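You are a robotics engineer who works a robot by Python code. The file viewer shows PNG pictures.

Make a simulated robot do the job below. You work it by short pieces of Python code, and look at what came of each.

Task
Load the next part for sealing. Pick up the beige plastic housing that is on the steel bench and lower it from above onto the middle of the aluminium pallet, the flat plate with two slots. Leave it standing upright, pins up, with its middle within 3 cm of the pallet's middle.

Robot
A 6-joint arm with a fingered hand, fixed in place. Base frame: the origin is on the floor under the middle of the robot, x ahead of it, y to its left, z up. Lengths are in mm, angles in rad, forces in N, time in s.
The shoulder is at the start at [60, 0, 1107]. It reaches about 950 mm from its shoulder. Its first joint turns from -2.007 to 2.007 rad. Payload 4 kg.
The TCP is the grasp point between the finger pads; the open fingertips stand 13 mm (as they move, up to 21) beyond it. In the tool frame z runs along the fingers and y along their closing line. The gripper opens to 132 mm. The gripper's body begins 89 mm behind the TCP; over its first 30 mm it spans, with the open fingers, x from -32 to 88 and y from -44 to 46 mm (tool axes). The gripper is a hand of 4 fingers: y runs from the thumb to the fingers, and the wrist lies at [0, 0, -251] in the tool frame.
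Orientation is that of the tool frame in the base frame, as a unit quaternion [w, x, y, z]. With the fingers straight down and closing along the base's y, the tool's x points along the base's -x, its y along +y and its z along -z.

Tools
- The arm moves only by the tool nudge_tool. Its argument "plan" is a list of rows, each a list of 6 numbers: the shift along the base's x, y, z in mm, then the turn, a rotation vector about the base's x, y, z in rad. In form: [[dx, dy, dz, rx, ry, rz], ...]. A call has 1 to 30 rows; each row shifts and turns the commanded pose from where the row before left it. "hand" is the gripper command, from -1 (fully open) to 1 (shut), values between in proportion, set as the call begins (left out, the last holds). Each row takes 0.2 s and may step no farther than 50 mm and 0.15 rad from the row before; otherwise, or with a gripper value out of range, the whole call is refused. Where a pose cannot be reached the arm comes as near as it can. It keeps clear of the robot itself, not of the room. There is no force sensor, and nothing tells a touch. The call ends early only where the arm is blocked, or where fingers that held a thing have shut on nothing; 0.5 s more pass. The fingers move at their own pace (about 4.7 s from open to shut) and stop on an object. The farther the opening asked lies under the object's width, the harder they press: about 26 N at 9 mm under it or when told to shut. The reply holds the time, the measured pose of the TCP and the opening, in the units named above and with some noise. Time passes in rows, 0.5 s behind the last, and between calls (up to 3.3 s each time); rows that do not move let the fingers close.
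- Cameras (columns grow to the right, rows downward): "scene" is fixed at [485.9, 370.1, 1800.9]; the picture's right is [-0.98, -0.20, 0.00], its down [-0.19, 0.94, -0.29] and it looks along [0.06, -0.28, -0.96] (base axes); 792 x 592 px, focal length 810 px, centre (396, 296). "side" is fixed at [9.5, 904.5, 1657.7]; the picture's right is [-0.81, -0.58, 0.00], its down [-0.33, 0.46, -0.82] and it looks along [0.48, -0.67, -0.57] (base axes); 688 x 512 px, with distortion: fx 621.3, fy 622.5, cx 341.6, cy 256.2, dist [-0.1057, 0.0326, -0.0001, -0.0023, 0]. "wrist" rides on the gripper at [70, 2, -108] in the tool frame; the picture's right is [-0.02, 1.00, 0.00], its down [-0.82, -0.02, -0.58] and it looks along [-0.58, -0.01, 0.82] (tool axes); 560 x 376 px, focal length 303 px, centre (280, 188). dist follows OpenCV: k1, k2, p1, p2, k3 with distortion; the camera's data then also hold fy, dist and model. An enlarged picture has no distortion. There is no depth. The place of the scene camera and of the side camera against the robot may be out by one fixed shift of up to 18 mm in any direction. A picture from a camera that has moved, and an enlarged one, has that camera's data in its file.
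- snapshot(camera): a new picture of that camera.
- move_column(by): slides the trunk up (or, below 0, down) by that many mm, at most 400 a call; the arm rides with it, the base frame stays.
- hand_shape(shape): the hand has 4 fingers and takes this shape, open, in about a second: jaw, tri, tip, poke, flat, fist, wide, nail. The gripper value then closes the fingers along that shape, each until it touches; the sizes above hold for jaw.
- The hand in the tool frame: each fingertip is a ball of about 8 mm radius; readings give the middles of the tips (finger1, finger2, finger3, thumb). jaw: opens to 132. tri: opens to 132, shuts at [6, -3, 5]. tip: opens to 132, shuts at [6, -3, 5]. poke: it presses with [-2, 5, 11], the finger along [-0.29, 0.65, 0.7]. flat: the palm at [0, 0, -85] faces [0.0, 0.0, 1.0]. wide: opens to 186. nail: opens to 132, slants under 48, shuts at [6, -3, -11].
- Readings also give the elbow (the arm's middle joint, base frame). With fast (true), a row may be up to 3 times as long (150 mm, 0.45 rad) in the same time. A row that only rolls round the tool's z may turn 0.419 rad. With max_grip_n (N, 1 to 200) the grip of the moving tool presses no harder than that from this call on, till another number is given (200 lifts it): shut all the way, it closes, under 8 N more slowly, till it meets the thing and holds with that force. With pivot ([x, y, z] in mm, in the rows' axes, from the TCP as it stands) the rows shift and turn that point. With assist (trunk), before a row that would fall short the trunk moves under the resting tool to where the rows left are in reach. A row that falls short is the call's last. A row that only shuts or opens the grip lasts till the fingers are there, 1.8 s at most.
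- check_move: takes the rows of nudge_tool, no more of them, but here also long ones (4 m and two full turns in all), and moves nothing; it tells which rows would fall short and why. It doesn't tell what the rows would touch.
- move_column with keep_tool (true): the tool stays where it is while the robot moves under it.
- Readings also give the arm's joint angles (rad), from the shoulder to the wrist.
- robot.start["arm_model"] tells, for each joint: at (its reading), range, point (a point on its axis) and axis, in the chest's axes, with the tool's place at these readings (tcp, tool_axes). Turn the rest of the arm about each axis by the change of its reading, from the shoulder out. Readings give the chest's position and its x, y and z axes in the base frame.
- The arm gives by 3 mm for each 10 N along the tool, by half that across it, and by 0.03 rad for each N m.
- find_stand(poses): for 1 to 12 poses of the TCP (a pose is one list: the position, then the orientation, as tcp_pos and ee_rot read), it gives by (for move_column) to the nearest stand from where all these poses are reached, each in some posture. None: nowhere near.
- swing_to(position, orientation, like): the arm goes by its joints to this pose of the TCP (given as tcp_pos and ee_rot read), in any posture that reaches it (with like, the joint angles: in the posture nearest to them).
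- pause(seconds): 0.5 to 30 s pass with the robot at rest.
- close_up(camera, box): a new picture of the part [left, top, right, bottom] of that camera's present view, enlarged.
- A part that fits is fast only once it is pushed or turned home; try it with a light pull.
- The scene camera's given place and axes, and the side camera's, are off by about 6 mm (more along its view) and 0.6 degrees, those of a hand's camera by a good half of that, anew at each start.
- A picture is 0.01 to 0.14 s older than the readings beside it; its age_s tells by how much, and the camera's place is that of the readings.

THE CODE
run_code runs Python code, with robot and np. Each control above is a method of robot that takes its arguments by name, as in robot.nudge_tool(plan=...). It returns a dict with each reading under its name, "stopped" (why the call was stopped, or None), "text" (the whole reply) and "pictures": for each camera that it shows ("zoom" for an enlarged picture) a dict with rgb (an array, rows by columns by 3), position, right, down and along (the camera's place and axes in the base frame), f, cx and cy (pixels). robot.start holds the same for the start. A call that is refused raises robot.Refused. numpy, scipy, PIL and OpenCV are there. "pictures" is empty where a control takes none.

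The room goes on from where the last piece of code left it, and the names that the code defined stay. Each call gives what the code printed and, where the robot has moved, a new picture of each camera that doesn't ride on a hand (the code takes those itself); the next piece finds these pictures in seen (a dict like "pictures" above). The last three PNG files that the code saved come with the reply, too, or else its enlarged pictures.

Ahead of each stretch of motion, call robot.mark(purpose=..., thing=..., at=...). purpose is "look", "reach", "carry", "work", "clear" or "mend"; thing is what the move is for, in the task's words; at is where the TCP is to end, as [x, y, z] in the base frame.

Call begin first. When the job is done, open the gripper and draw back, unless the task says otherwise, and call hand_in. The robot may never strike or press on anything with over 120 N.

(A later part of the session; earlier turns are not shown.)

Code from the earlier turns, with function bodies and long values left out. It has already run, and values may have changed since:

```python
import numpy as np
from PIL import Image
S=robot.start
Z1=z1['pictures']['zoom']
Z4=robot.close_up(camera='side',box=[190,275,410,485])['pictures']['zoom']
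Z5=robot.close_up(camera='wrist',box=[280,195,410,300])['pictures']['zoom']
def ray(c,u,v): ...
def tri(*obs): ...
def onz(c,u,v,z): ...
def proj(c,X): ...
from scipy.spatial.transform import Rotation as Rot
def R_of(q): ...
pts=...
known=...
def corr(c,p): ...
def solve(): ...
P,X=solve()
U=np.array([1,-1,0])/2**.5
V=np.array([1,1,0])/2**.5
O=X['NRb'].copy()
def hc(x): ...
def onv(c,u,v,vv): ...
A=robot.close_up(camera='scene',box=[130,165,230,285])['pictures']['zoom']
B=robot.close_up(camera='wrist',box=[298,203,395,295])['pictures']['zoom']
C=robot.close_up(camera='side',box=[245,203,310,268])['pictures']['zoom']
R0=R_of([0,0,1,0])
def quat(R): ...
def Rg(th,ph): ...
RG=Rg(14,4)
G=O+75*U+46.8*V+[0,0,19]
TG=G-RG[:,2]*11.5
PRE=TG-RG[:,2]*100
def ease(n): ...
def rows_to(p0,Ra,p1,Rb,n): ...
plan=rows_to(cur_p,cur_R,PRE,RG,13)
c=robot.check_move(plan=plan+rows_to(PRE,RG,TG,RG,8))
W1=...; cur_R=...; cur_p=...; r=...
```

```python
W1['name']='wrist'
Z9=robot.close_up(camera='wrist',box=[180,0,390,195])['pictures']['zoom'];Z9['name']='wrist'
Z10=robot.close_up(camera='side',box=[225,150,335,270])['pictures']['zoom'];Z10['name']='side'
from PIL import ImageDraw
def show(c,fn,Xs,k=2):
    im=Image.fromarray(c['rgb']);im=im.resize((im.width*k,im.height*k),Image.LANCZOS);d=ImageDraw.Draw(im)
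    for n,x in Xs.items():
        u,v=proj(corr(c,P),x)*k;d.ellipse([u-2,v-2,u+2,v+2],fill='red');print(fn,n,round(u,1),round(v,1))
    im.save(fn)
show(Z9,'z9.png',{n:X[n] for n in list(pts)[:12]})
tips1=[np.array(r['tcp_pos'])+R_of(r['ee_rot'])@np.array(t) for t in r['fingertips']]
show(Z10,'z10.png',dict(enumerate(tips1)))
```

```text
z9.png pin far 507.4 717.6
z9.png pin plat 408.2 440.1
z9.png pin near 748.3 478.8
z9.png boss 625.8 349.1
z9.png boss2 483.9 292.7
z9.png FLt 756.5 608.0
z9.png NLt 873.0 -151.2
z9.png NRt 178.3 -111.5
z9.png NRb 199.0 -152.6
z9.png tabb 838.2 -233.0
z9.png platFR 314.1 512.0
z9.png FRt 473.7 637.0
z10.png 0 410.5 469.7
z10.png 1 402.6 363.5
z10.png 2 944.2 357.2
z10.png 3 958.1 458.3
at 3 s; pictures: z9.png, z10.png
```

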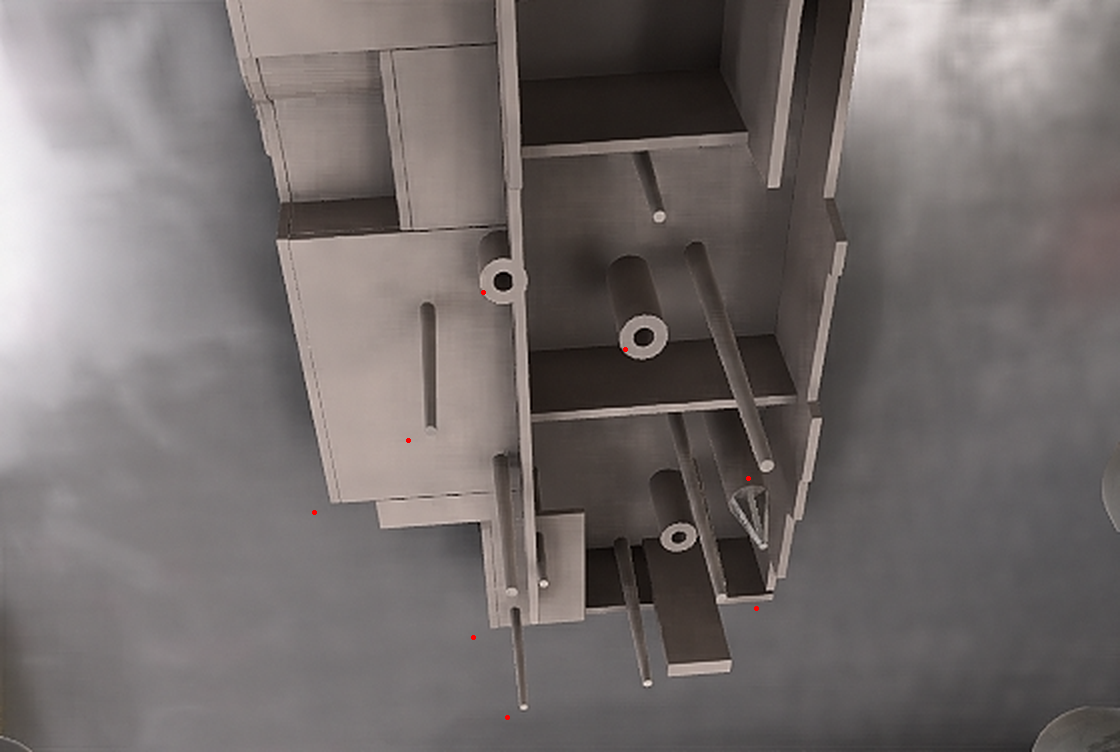

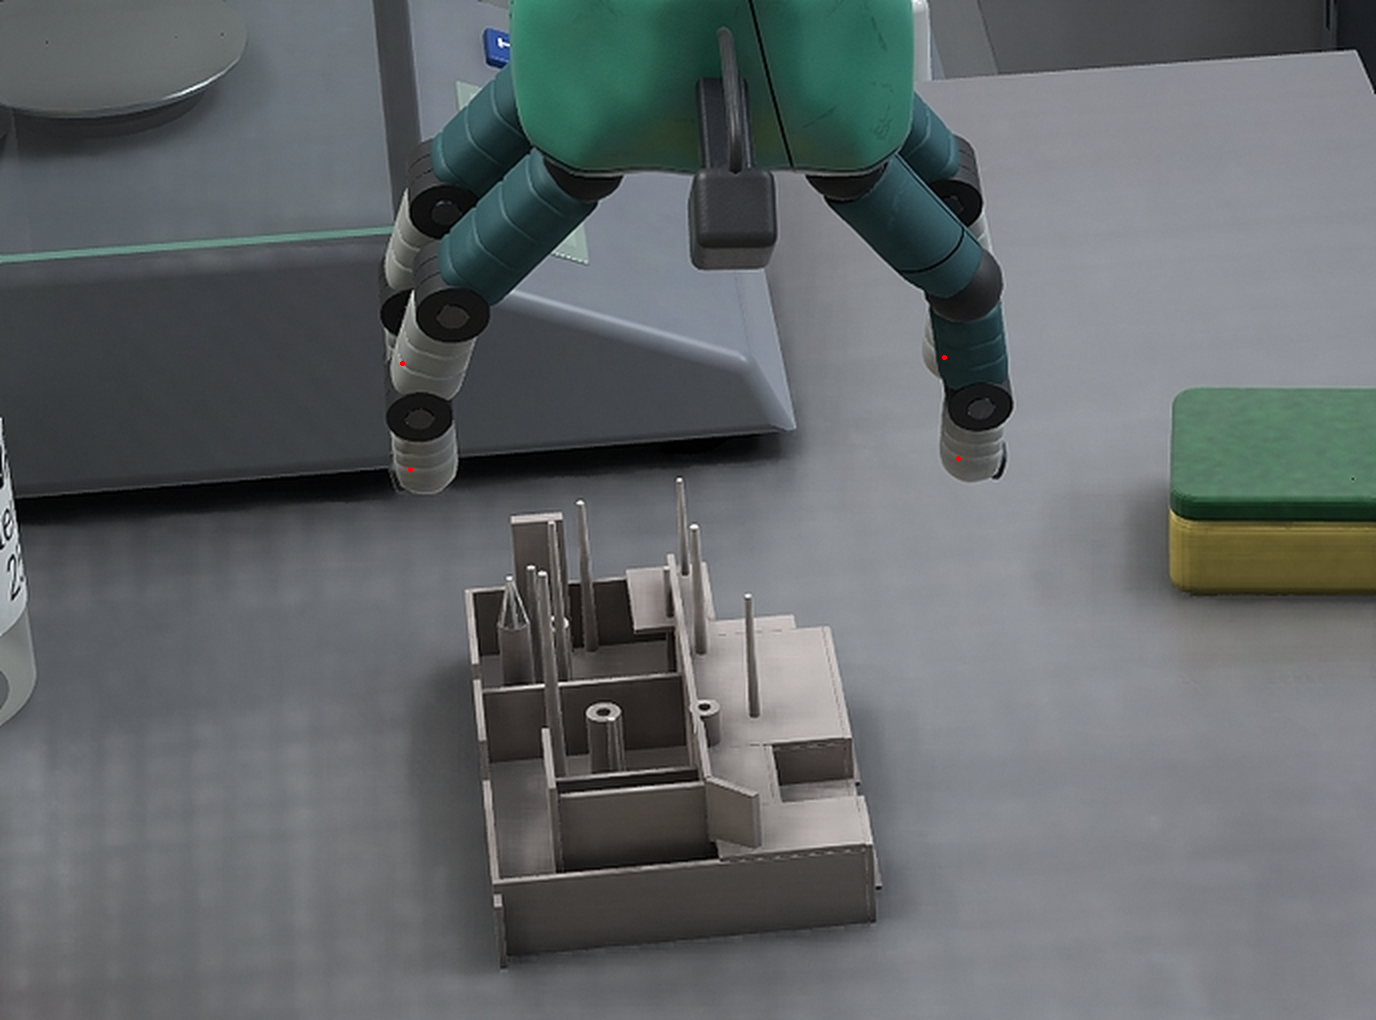

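```python
for n,(u,v) in {'pin far':(524,707),'pin plat':(431,430),'pin near':(767,466),'boss':(644,337),'boss2':(503,281),'FLt':(773,599),'platFR':(331,503),'FRt':(490,628)}.items():
    pts[n].append((Z9,u/2,v/2))
pts['platNR']=[(Z1,536,251),(Z9,277/2,239/2),(Z5,226,139),(Z10,851/2,738/2)]
pts['Lw1']=[(A,537/1.5,509/1.5),(Z9,847/2,242/2),(Z5,356,255)]
pts['Lw2']=[(A,440/1.5,344/1.5),(Z9,823/2,418/2),(Z5,301,291)]
known+=[(tips1[0],Z10,425/2,462/2),(tips1[3],Z10,971/2,451/2)]
P,X=solve()
O=X['NRb'].copy()
for n in ('NLt','NRt','FLt','platFR','platNR','Lw1','Lw2'): print(n,hc(X[n]))
for a,b in (('NLt','FLt'),('NRt','NLt'),('NRt','platFR'),('palNR','palFR'),('palFR','palFL')):
    d=X[b]-X[a];print(a,b,np.linalg.norm(d),np.degrees(np.arctan2(d[1],d[0])))
show(W1,'w1.png',dict(enumerate(tips1)))
```

```text
13.97758042610564 [-1.0756 -1.8192 -9.0276 -0.0038 -0.0118 -0.0073  1.5585  1.3132 -0.3772
  0.0001 -0.0022 -0.0037 -0.5927  0.974   4.072   0.0046 -0.0006  0.0003
 -2.2243 -6.9172  9.2147]
pin far [838.5 -16.3 955.4] [1.1 1.4 1.7] [[-0.1, 0.1], [0.2, 0.6], [0.0, 0.5], [-0.1, 0.3]]
pin plat [777.   27.7 962.5] [1.  1.3 1.6] [[-0.1, -0.0], [-0.4, 0.1], [-0.4, 0.8], [-0.5, -0.6]]
pin near [816.7  61.3 972.1] [1.1 1.4 1.7] [[0.2, 0.5], [0.2, -0.0], [-0.4, 0.2], [0.2, 0.3]]
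boss [810.4  49.2 926.6] [1.1 1.4 1.8] [[0.4, 0.8], [0.1, 0.6], [-0.1, 0.9], [-0.1, 0.9]]
boss2 [779.8  43.9 936.3] [1.  1.3 1.7] [[0.3, -0.2], [0.3, 0.6], [0.5, 0.1], [0.3, 0.4]]
FLt [883.3  22.6 924.1] [1.5 1.6 2.2] [[-0.4, 0.7], [0.1, -0.1], [-0.8, 0.4]]
NLt [781.8 123.1 924.4] [1.2 1.4 1.8] [[-0.3, 0.2], [0.4, -0.0], [-0.0, 0.0]]
NRt [714.9  56.5 926.3] [1.  1.3 1.6] [[0.1, 0.0], [-0.3, -0.2], [-0.1, -0.3]]
NRb [715.3  56.1 902.9] [1.  1.4 1.6] [[0.2, 0.4], [-0.3, -0.1], [-0.6, -0.1]]
tabb [778.  126.7 902.5] [1.2 1.5 1.8] [[0.1, 0.1], [-0.1, -0.3]]
platFR [789.1 -17.3 926.9] [1.  1.3 1.7] [[0.1, -0.3], [-0.1, -0.5], [0.2, -0.8], [0.4, -0.1]]
FRt [837.4 -23.8 926.4] [1.2 1.4 1.8] [[0.3, 0.3], [-0.8, -0.5], [-0.4, -0.3], [-0.3, 0.1]]
lab1 [585.2  88.7 903.7] [1.2 1.5 1.7] [[0.0, -0.0], [0.5, 0.4], [0.1, 0.5]]
lab2 [532.4 142.7 903.4] [1.4 1.5 1.9] [[1.0, 0.0], [0.1, 1.0]]
lab3 [755.6 258.8 903.8] [1.6 1.7 1.9] [[-0.2, -0.0], [0.3, 0.2]]
lab4 [343.1 333.1 903.8] [1.7 2.1 1.9] [[-0.4, 0.0], [0.4, 0.2]]
palFR [545.4 164.9 926.4] [1.3 1.8 2.5] [[-0.1, 0.1], [0.2, -0.0]]
palFL [684.4 307.6 929.5] [1.7 1.8 2.7] [[-0.5, 0.3], [0.8, 0.0]]
palNR [365.8 343.7 925.6] [1.7 2.1 2.5] [[-0.4, 0.2], [0.5, -0.1]]
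knob [446.5 242.9 929.4] [1.4 1.9 2.4] [[0.1, -0.0], [-0.1, 0.0]]
screw [614.8 385.1 928.6] [1.7 1.9 2.7] [[0.1, -0.1], [-0.2, -0.0]]
palpin [420.6 352.4 928.5] [1.6 2.  2.5] [[0.0, -0.0], [-0.0, 0.0]]
baseNR [349.2 329.2 914.6] [1.7 2.1 2.5] [[0.3, -0.2], [-0.5, 0.1]]
baseFR [530.4 147.3 912.7] [1.3 1.5 1.9] [[-0.4, -0.9], [-0.6, 0.1], [0.3, -0.8]]
platNR [750.1  21.3 926.9] [1.  1.3 1.7] [[-0.4, 0.1], [-0.1, -0.1], [-0.1, -1.0], [-0.2, -1.1]]
Lw1 [819.3  86.4 934.3] [1.2 1.4 2. ] [[0.3, -0.5], [1.4, 0.1], [0.0, -0.9]]
Lw2 [841.7  63.4 937.1] [1.4 1.5 2.1] [[-0.8, -0.8], [-0.9, -0.7], [2.0, -0.6]]
NLt [-0.4 94.4 21.5]
NRt [-0.5 -0.  23.3]
FLt [142.5  95.1  21.1]
platFR [104.1   0.2  24. ]
platNR [49.2 -0.  23.9]
Lw1 [52.1 94.9 31.4]
Lw2 [84.2 94.5 34.1]
NLt FLt 142.89036003933566 -44.70176246307417
NRt NLt 94.40619589157862 44.93062160540037
NRt platFR 104.60651681004576 -44.858489889542604
palNR palFR 253.47216670459716 -44.86854183728958
palFR palFL 199.26460956915562 45.78087370386723
w1.png 0 899.8 246.8
w1.png 1 853.3 403.3
w1.png 2 267.4 414.2
w1.png 3 216.0 269.8
at 3 s; pictures: w1.png
```

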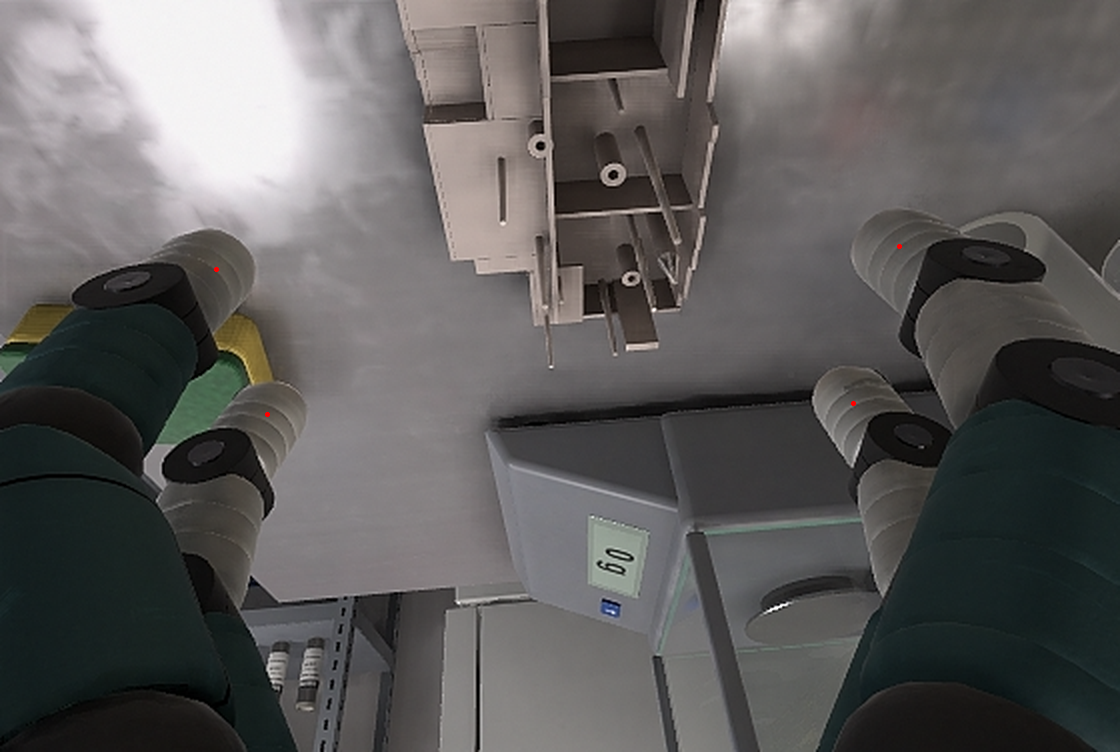

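```python
RG=Rg(15,4.4)
G=O+75.5*U+47.3*V+[0,0,20]
TG=G-RG[:,2]*5
cur_p=0.7*np.array(r['tcp_pos'])+0.3*PRE
cur_R=Rot.from_matrix([cur_R,R_of(r['ee_rot'])]).mean().as_matrix()
wr=TG-251*RG[:,2];print(TG,np.linalg.norm(wr-[60,0,1107.8]))
plan=rows_to(cur_p,cur_R,TG,RG,9)
c=robot.check_move(plan=plan);print(c['text'])
def tipsof(r): return [np.array(r['tcp_pos'])+R_of(r['ee_rot'])@np.array(t) for t in r['fingertips']]
if 'every row is in reach' in c['text']:
    robot.mark(purpose='reach',thing='beige plastic housing',at=[float(a) for a in TG])
    r=robot.nudge_tool(plan=plan);print(r['text']);print(TG,quat(RG))
    cur_p=TG.copy();cur_R=RG.copy()
    for t in tipsof(r): print(hc(t))
    W2=robot.snapshot(camera='wrist')['pictures']['wrist'];W2['name']='wrist'
    show(W2,'w2.png',{n:X[n] for n in ('pin far','pin plat','pin near','boss','boss2','platFR','platNR','FLt')})
    Z11=robot.close_up(camera='side',box=[225,180,335,275])['pictures']['zoom'];Z11['name']='side'
    show(Z11,'z11.png',{})
```

```text
[800.98640282  36.85744421 927.73662597] 688.21335789738
every row is in reach
fingertips at the last pose, as now bent (base frame): [[838.0, 97.0, 923.0], [862.0, 71.0, 932.0], [768.0, -23.0, 922.0], [744.0, 2.0, 913.0]]
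time: 5.3
tcp_pos: [802.2, 38.4, 927.0]
ee_rot: [0.132, 0.383, 0.914, -0.016]
opening: 117.1
shape: jaw
fingertips: [[19.5, 66.7, 4.5], [-17.9, 67.0, 4.2], [-18.3, -67.0, 5.0], [17.7, -66.5, 5.6]]
joint angles: [-0.103, 1.309, 0.0, 0.391, -0.162, 1.229, -0.637]
elbow: [441.7, 40.9, 1172.8]
joints allow a turn about the tool's z of: [3.665, -2.269]
trunk travel left (down, up): [-814.0, 176.0]
chest position: [0.0, -0.0, 1107.8]
chest axes: [[1.0, 0.0, -0.0002], [0.0, 1.0, 0.0], [0.0002, 0.0, 1.0]]
[800.98640282  36.85744421 927.73662597] [0.13506629250446164, 0.383759070244609, 0.9133829852692037, -0.014751096732460172]
[ 56.2 116.1  19.6]
[ 92.3 115.7  29.4]
[ 93.  -17.9  19.1]
[ 58.3 -16.8   9.4]
w2.png pin far 527.6 599.3
w2.png pin plat 416.7 473.8
w2.png pin near 763.4 516.5
w2.png boss 630.0 328.1
w2.png boss2 496.8 304.4
w2.png platFR 364.9 441.6
w2.png platNR 276.8 260.3
w2.png FLt 723.5 481.9
at 5 s; pictures: scene, side, w2.png, z11.png
```

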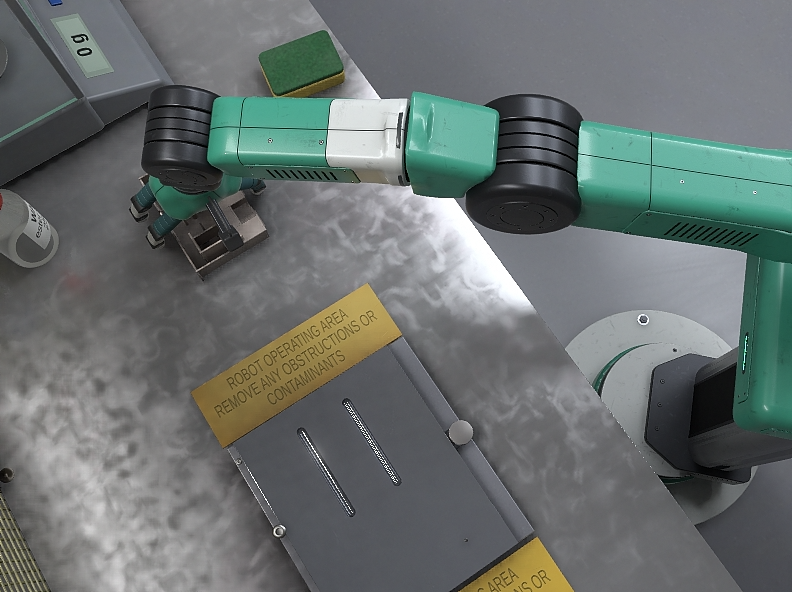

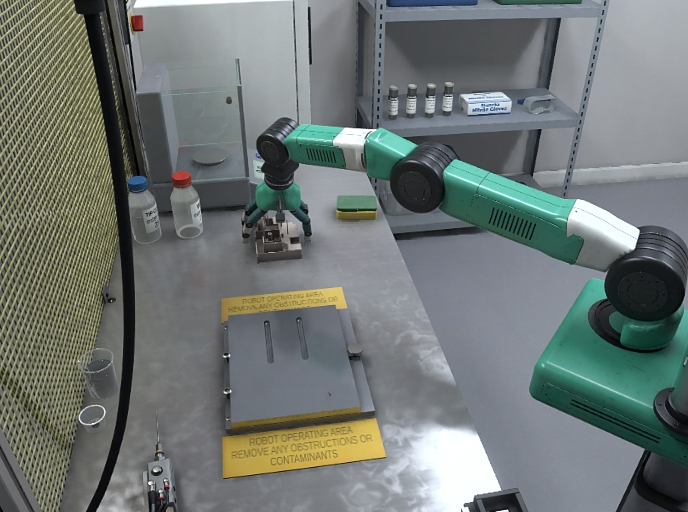

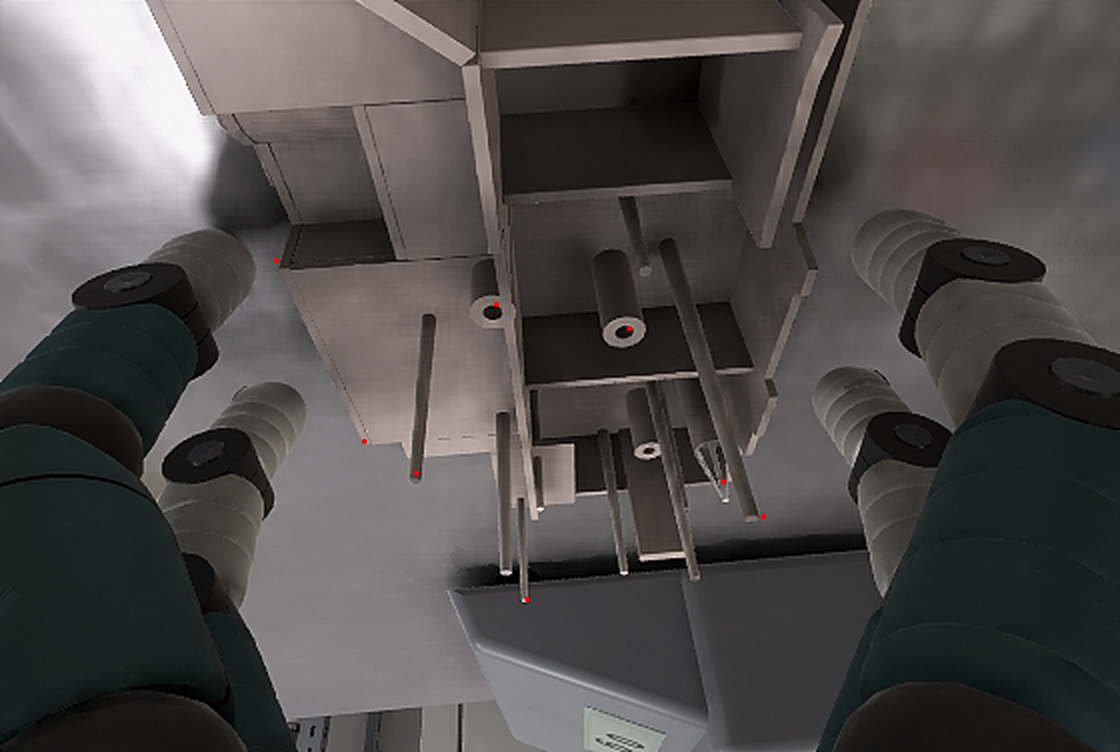

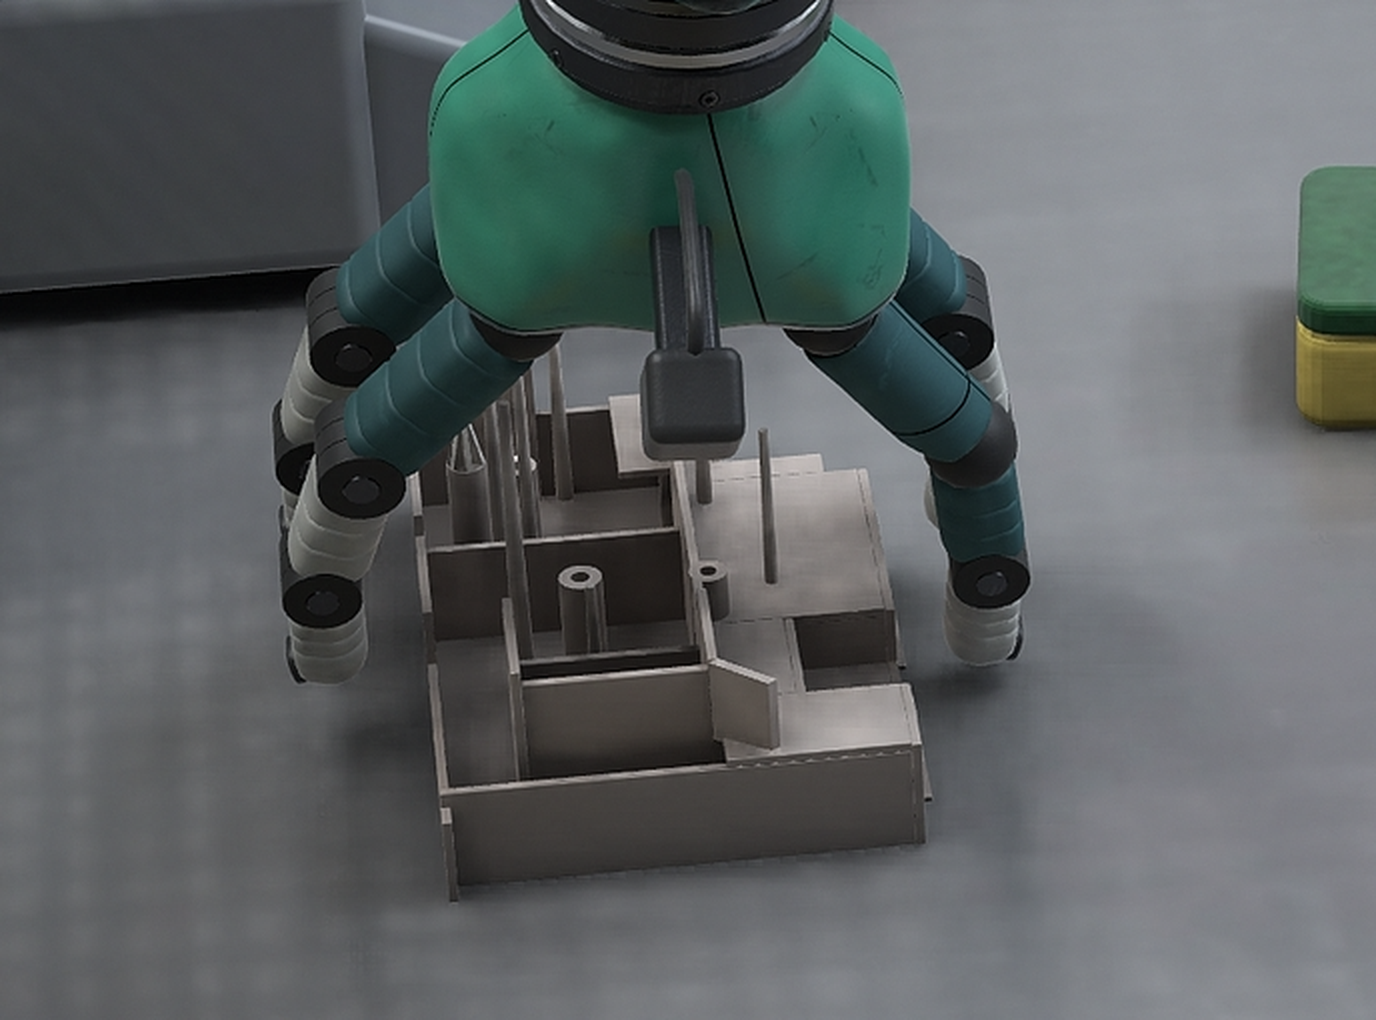

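```python
d=-1.6*V
r=robot.nudge_tool(plan=[[float(d[0]),float(d[1]),0,0,0,0]]+[[0]*6]*4,hand=-0.2,max_grip_n=16);print(r['text'])
for t in tipsof(r): print(hc(t))
rg=r
W3=robot.snapshot(camera='wrist')['pictures']['wrist'];W3['name']='wrist'
show(W3,'w3.png',{n:X[n] for n in ('pin far','pin plat','pin near','boss','boss2','platFR','platNR','FLt')})
Z12=robot.close_up(camera='side',box=[225,180,335,275])['pictures']['zoom'];Z12['name']='side'
show(Z12,'z12.png',{})
```

```text
time: 6.6
tcp_pos: [801.0, 35.8, 927.9]
ee_rot: [0.131, 0.383, 0.915, -0.016]
opening: 91.3
shape: jaw
fingertips: [[18.1, 51.4, 6.3], [-17.6, 51.9, 5.8], [-18.1, -54.9, 5.0], [17.9, -56.0, 5.4]]
joint angles: [-0.101, 1.292, 0.0, 0.429, -0.162, 1.206, -0.635]
elbow: [442.0, 37.4, 1179.3]
joints allow a turn about the tool's z of: [3.491, -2.269]
trunk travel left (down, up): [-814.0, 176.0]
chest position: [-0.2, -0.0, 1107.8]
chest axes: [[1.0, 0.0, 0.0], [0.0, 1.0, 0.0], [0.0, 0.0, 1.0]]
[59.  98.2 18. ]
[93.4 98.1 27.5]
[93.8 -8.5 20.8]
[59.1 -9.  11.3]
w3.png pin far 532.0 598.1
w3.png pin plat 424.1 470.9
w3.png pin near 772.1 514.1
w3.png boss 636.2 325.9
w3.png boss2 504.0 301.4
w3.png platFR 369.5 439.7
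w3.png platNR 283.2 257.0
w3.png FLt 727.7 480.8
at 7 s; pictures: scene, side, w3.png, z12.png
```

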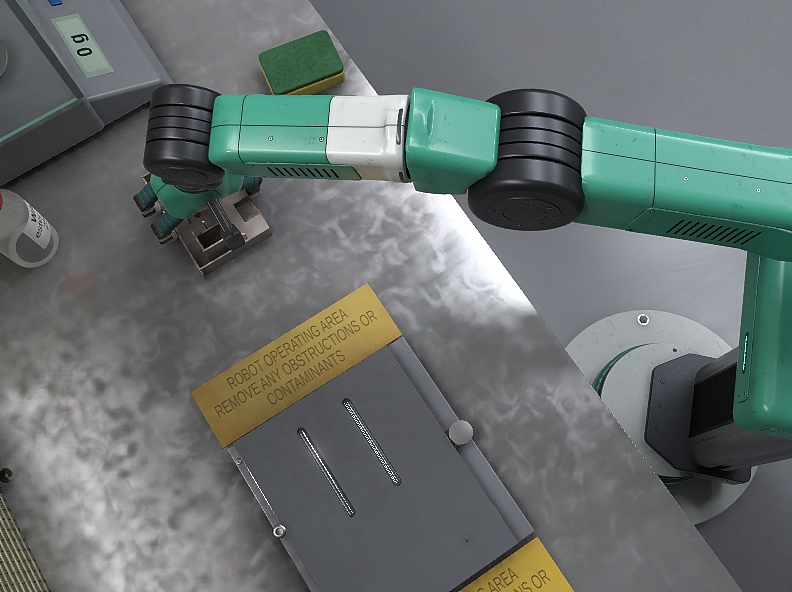

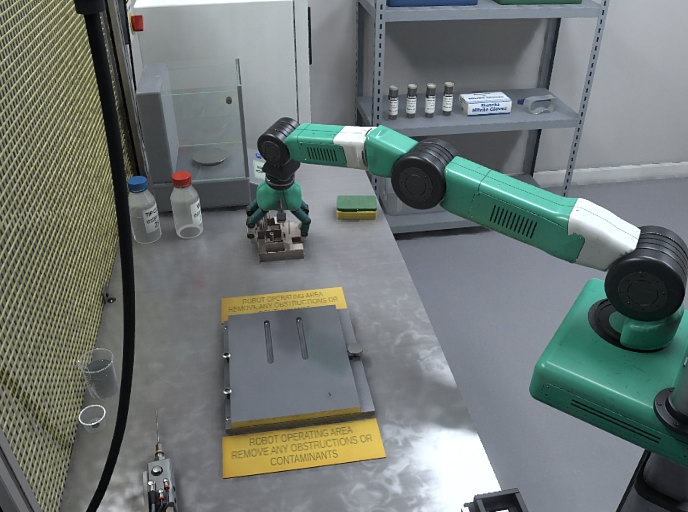

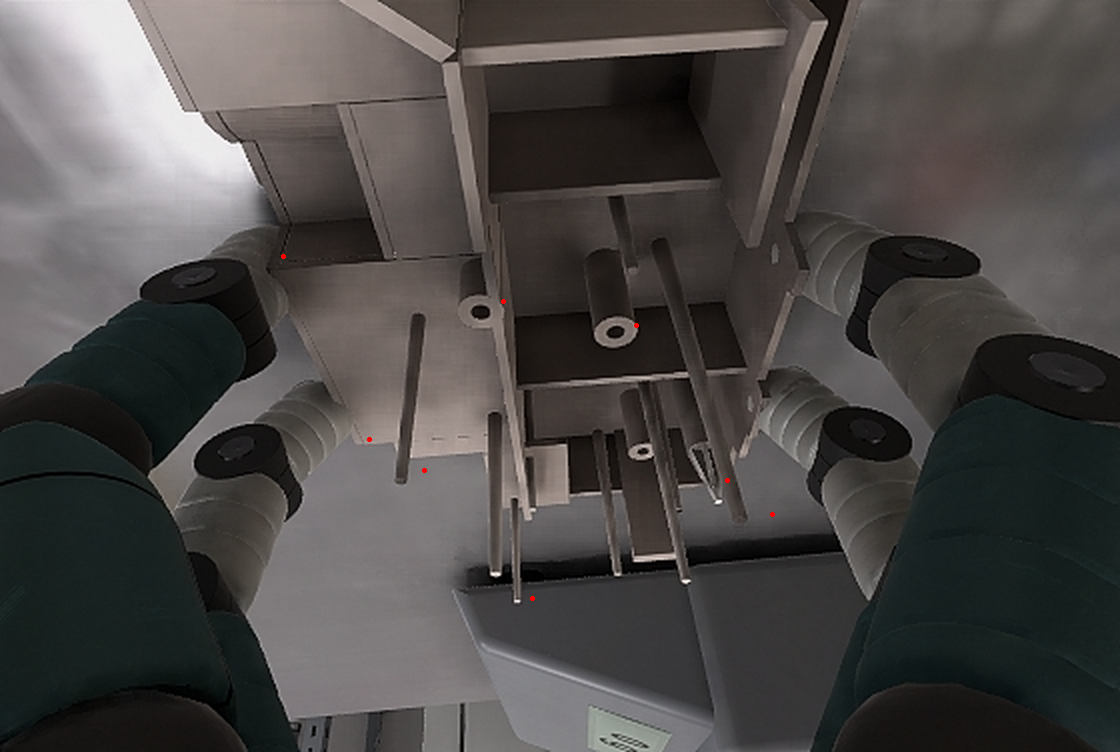

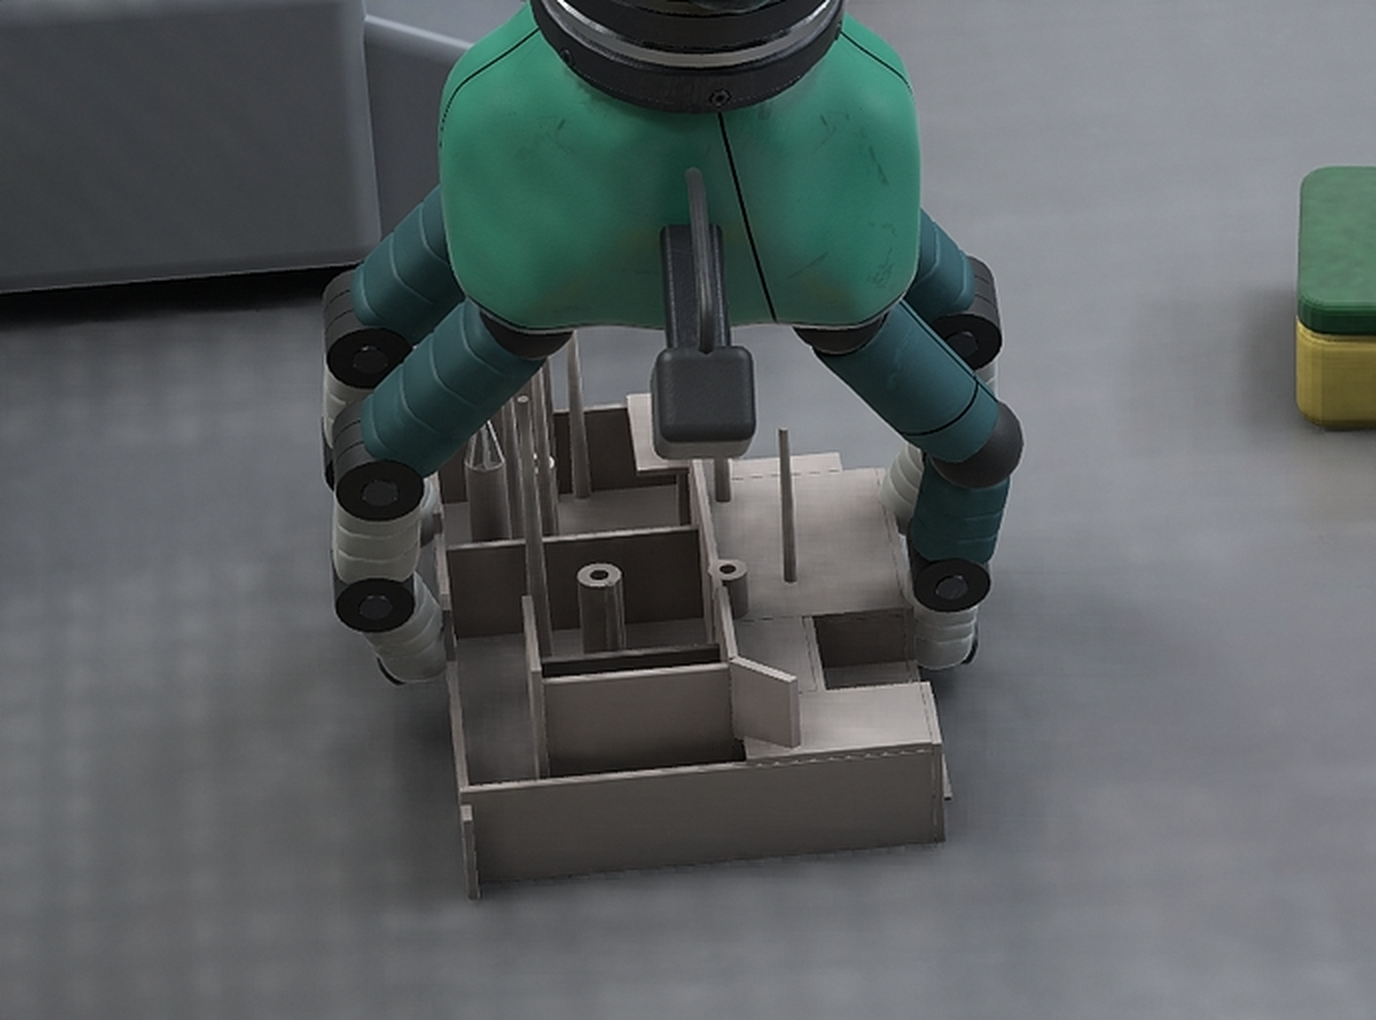

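```python
zp=np.mean([X[n][2] for n in ('palFR','palFL','palNR')])
NL=onz(corr(Z4,P),180,354,zp)
PC=(NL+X['palFR']+X['palFL']+X['palNR'])/4
HC=O+70*U+42.5*V
off=np.array(rg['tcp_pos'])-HC
PL=PC+off
print('pallet centre',PC,'offset',off,'place',PL)
cur_p=np.array(rg['tcp_pos'])
L=cur_p+np.array([-22,14,85])
plan=rows_to(cur_p,RG,L,RG,7)
c=robot.check_move(plan=plan+rows_to(L,RG,PL+[0,0,60],RG,14)+rows_to(PL+[0,0,60],RG,PL,RG,5));print(c['text'])
if 'every row is in reach' in c['text']:
    robot.mark(purpose='carry',thing='beige plastic housing',at=[float(a) for a in PL])
    r=robot.nudge_tool(plan=plan);print(r['text'])
    cur_p=L.copy()
    W4=robot.snapshot(camera='wrist')['pictures']['wrist'];W4['name']='wrist'
    show(W4,'w4.png',{})
```

```text
pallet centre [525.34113612 325.60545485 927.2070586 ] offset [ 6.11973316 -0.8993558  24.97876905] place [531.46086928 324.70609905 952.18582765]
every row is in reach
fingertips at the last pose, as now bent (base frame): [[556.0, 373.0, 945.0], [581.0, 349.0, 955.0], [506.0, 273.0, 947.0], [481.0, 298.0, 937.0]]
time: 8.4
tcp_pos: [777.3, 52.0, 1013.2]
ee_rot: [0.131, 0.382, 0.915, -0.015]
opening: 90.8
shape: jaw
fingertips: [[18.1, 51.4, 6.3], [-17.6, 51.9, 5.8], [-18.1, -54.9, 5.0], [17.9, -56.0, 5.4]]
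joint angles: [-0.127, 1.091, 0.0, 0.595, -0.166, 1.244, -0.614]
elbow: [420.4, 47.1, 1252.7]
joints allow a turn about the tool's z of: [3.491, -2.269]
trunk travel left (down, up): [-814.0, 176.0]
chest position: [-0.1, -0.0, 1107.8]
chest axes: [[1.0, 0.0, -0.0001], [0.0, 1.0, 0.0], [0.0001, 0.0, 1.0]]
at 8 s; pictures: scene, side, w4.png
```

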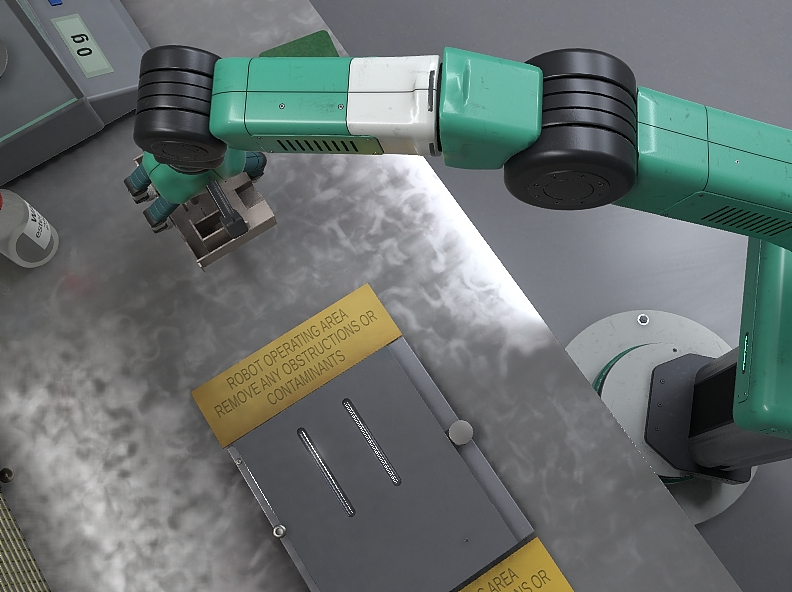

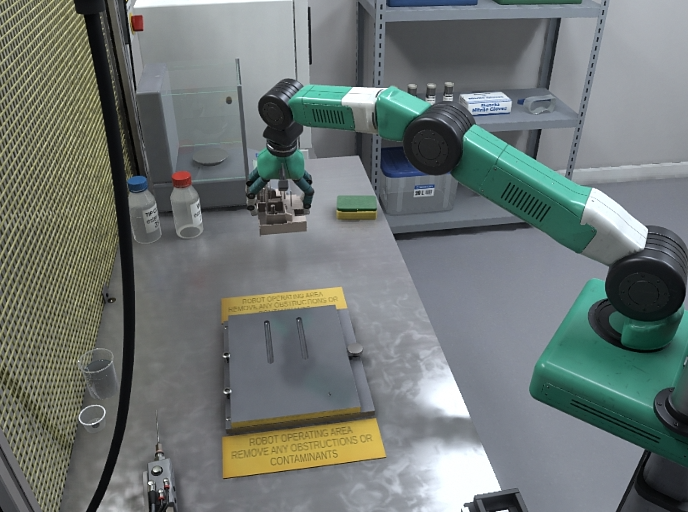

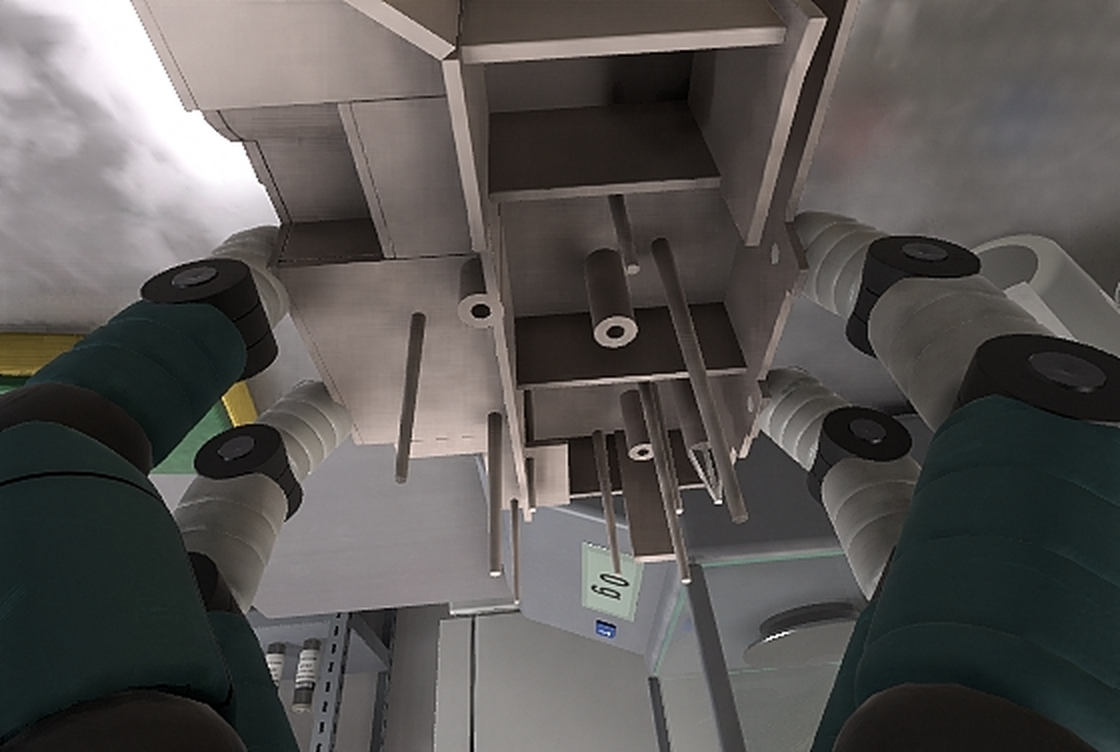

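```python
cur_p=(np.array(r['tcp_pos'])+L)/2
AB=PL+[0,0,55]
r=robot.nudge_tool(plan=rows_to(cur_p,RG,AB,RG,14));print(r['text'],AB)
W5=robot.snapshot(camera='wrist')['pictures']['wrist'];W5['name']='wrist'
show(W5,'w5.png',{n:X[n] for n in ('palFR','palFL','lab1','lab3','baseFR')})
Z13=robot.close_up(camera='side',box=[200,260,400,450])['pictures']['zoom'];Z13['name']='side'
sh=np.array(r['tcp_pos'])-np.array(rg['tcp_pos'])-4*V
show(Z13,'z13.png',{'PC':PC,**{n:X[n]+sh for n in ('NRb','tabb','NLt','NRt')}})
Z14=robot.close_up(camera='scene',box=[200,320,560,592])['pictures']['zoom'];Z14['name']='scene'
show(Z14,'z14.png',{'PC':PC,**{n:X[n]+sh for n in ('NRb','tabb','NLt','NRt')}})
```

```text
time: 9.9
tcp_pos: [686.8, 151.4, 1011.2]
ee_rot: [0.135, 0.384, 0.913, -0.016]
opening: 77.2
shape: jaw
fingertips: [[17.9, 45.0, 4.7], [-17.9, 46.0, 4.6], [-18.3, -45.6, 5.2], [17.8, -47.9, 4.7]]
joint angles: [-0.312, 0.82, 0.0, 1.185, -0.243, 0.963, -0.342]
elbow: [357.0, 93.7, 1349.7]
joints allow a turn about the tool's z of: [3.316, -2.618]
trunk travel left (down, up): [-814.0, 176.0]
chest position: [-0.7, 0.3, 1107.8]
chest axes: [[1.0, -0.0002, 0.0005], [0.0002, 1.0, -0.0004], [-0.0005, 0.0004, 1.0]]
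stopped in row 6: the held thing left the tool; the commanded pose is now the measured one [ 531.46086928  324.70609905 1007.18582765]
w5.png palFR -93.4 -510.6
w5.png palFL 1199.6 -581.4
w5.png lab1 112.2 26.2
w5.png lab3 956.0 -20.4
w5.png baseFR -175.8 -473.5
z13.png PC 632.3 516.6
z13.png NRb 750.1 55.4
z13.png tabb 482.2 90.9
z13.png NLt 476.3 30.9
z13.png NRt 748.6 1.9
z14.png PC 765.5 753.4
z14.png NRb 603.0 30.9
z14.png tabb 281.5 258.5
z14.png NLt 254.2 223.1
z14.png NRt 596.5 8.1
at 10 s; pictures: scene, side, w5.png, z13.png, z14.png
```

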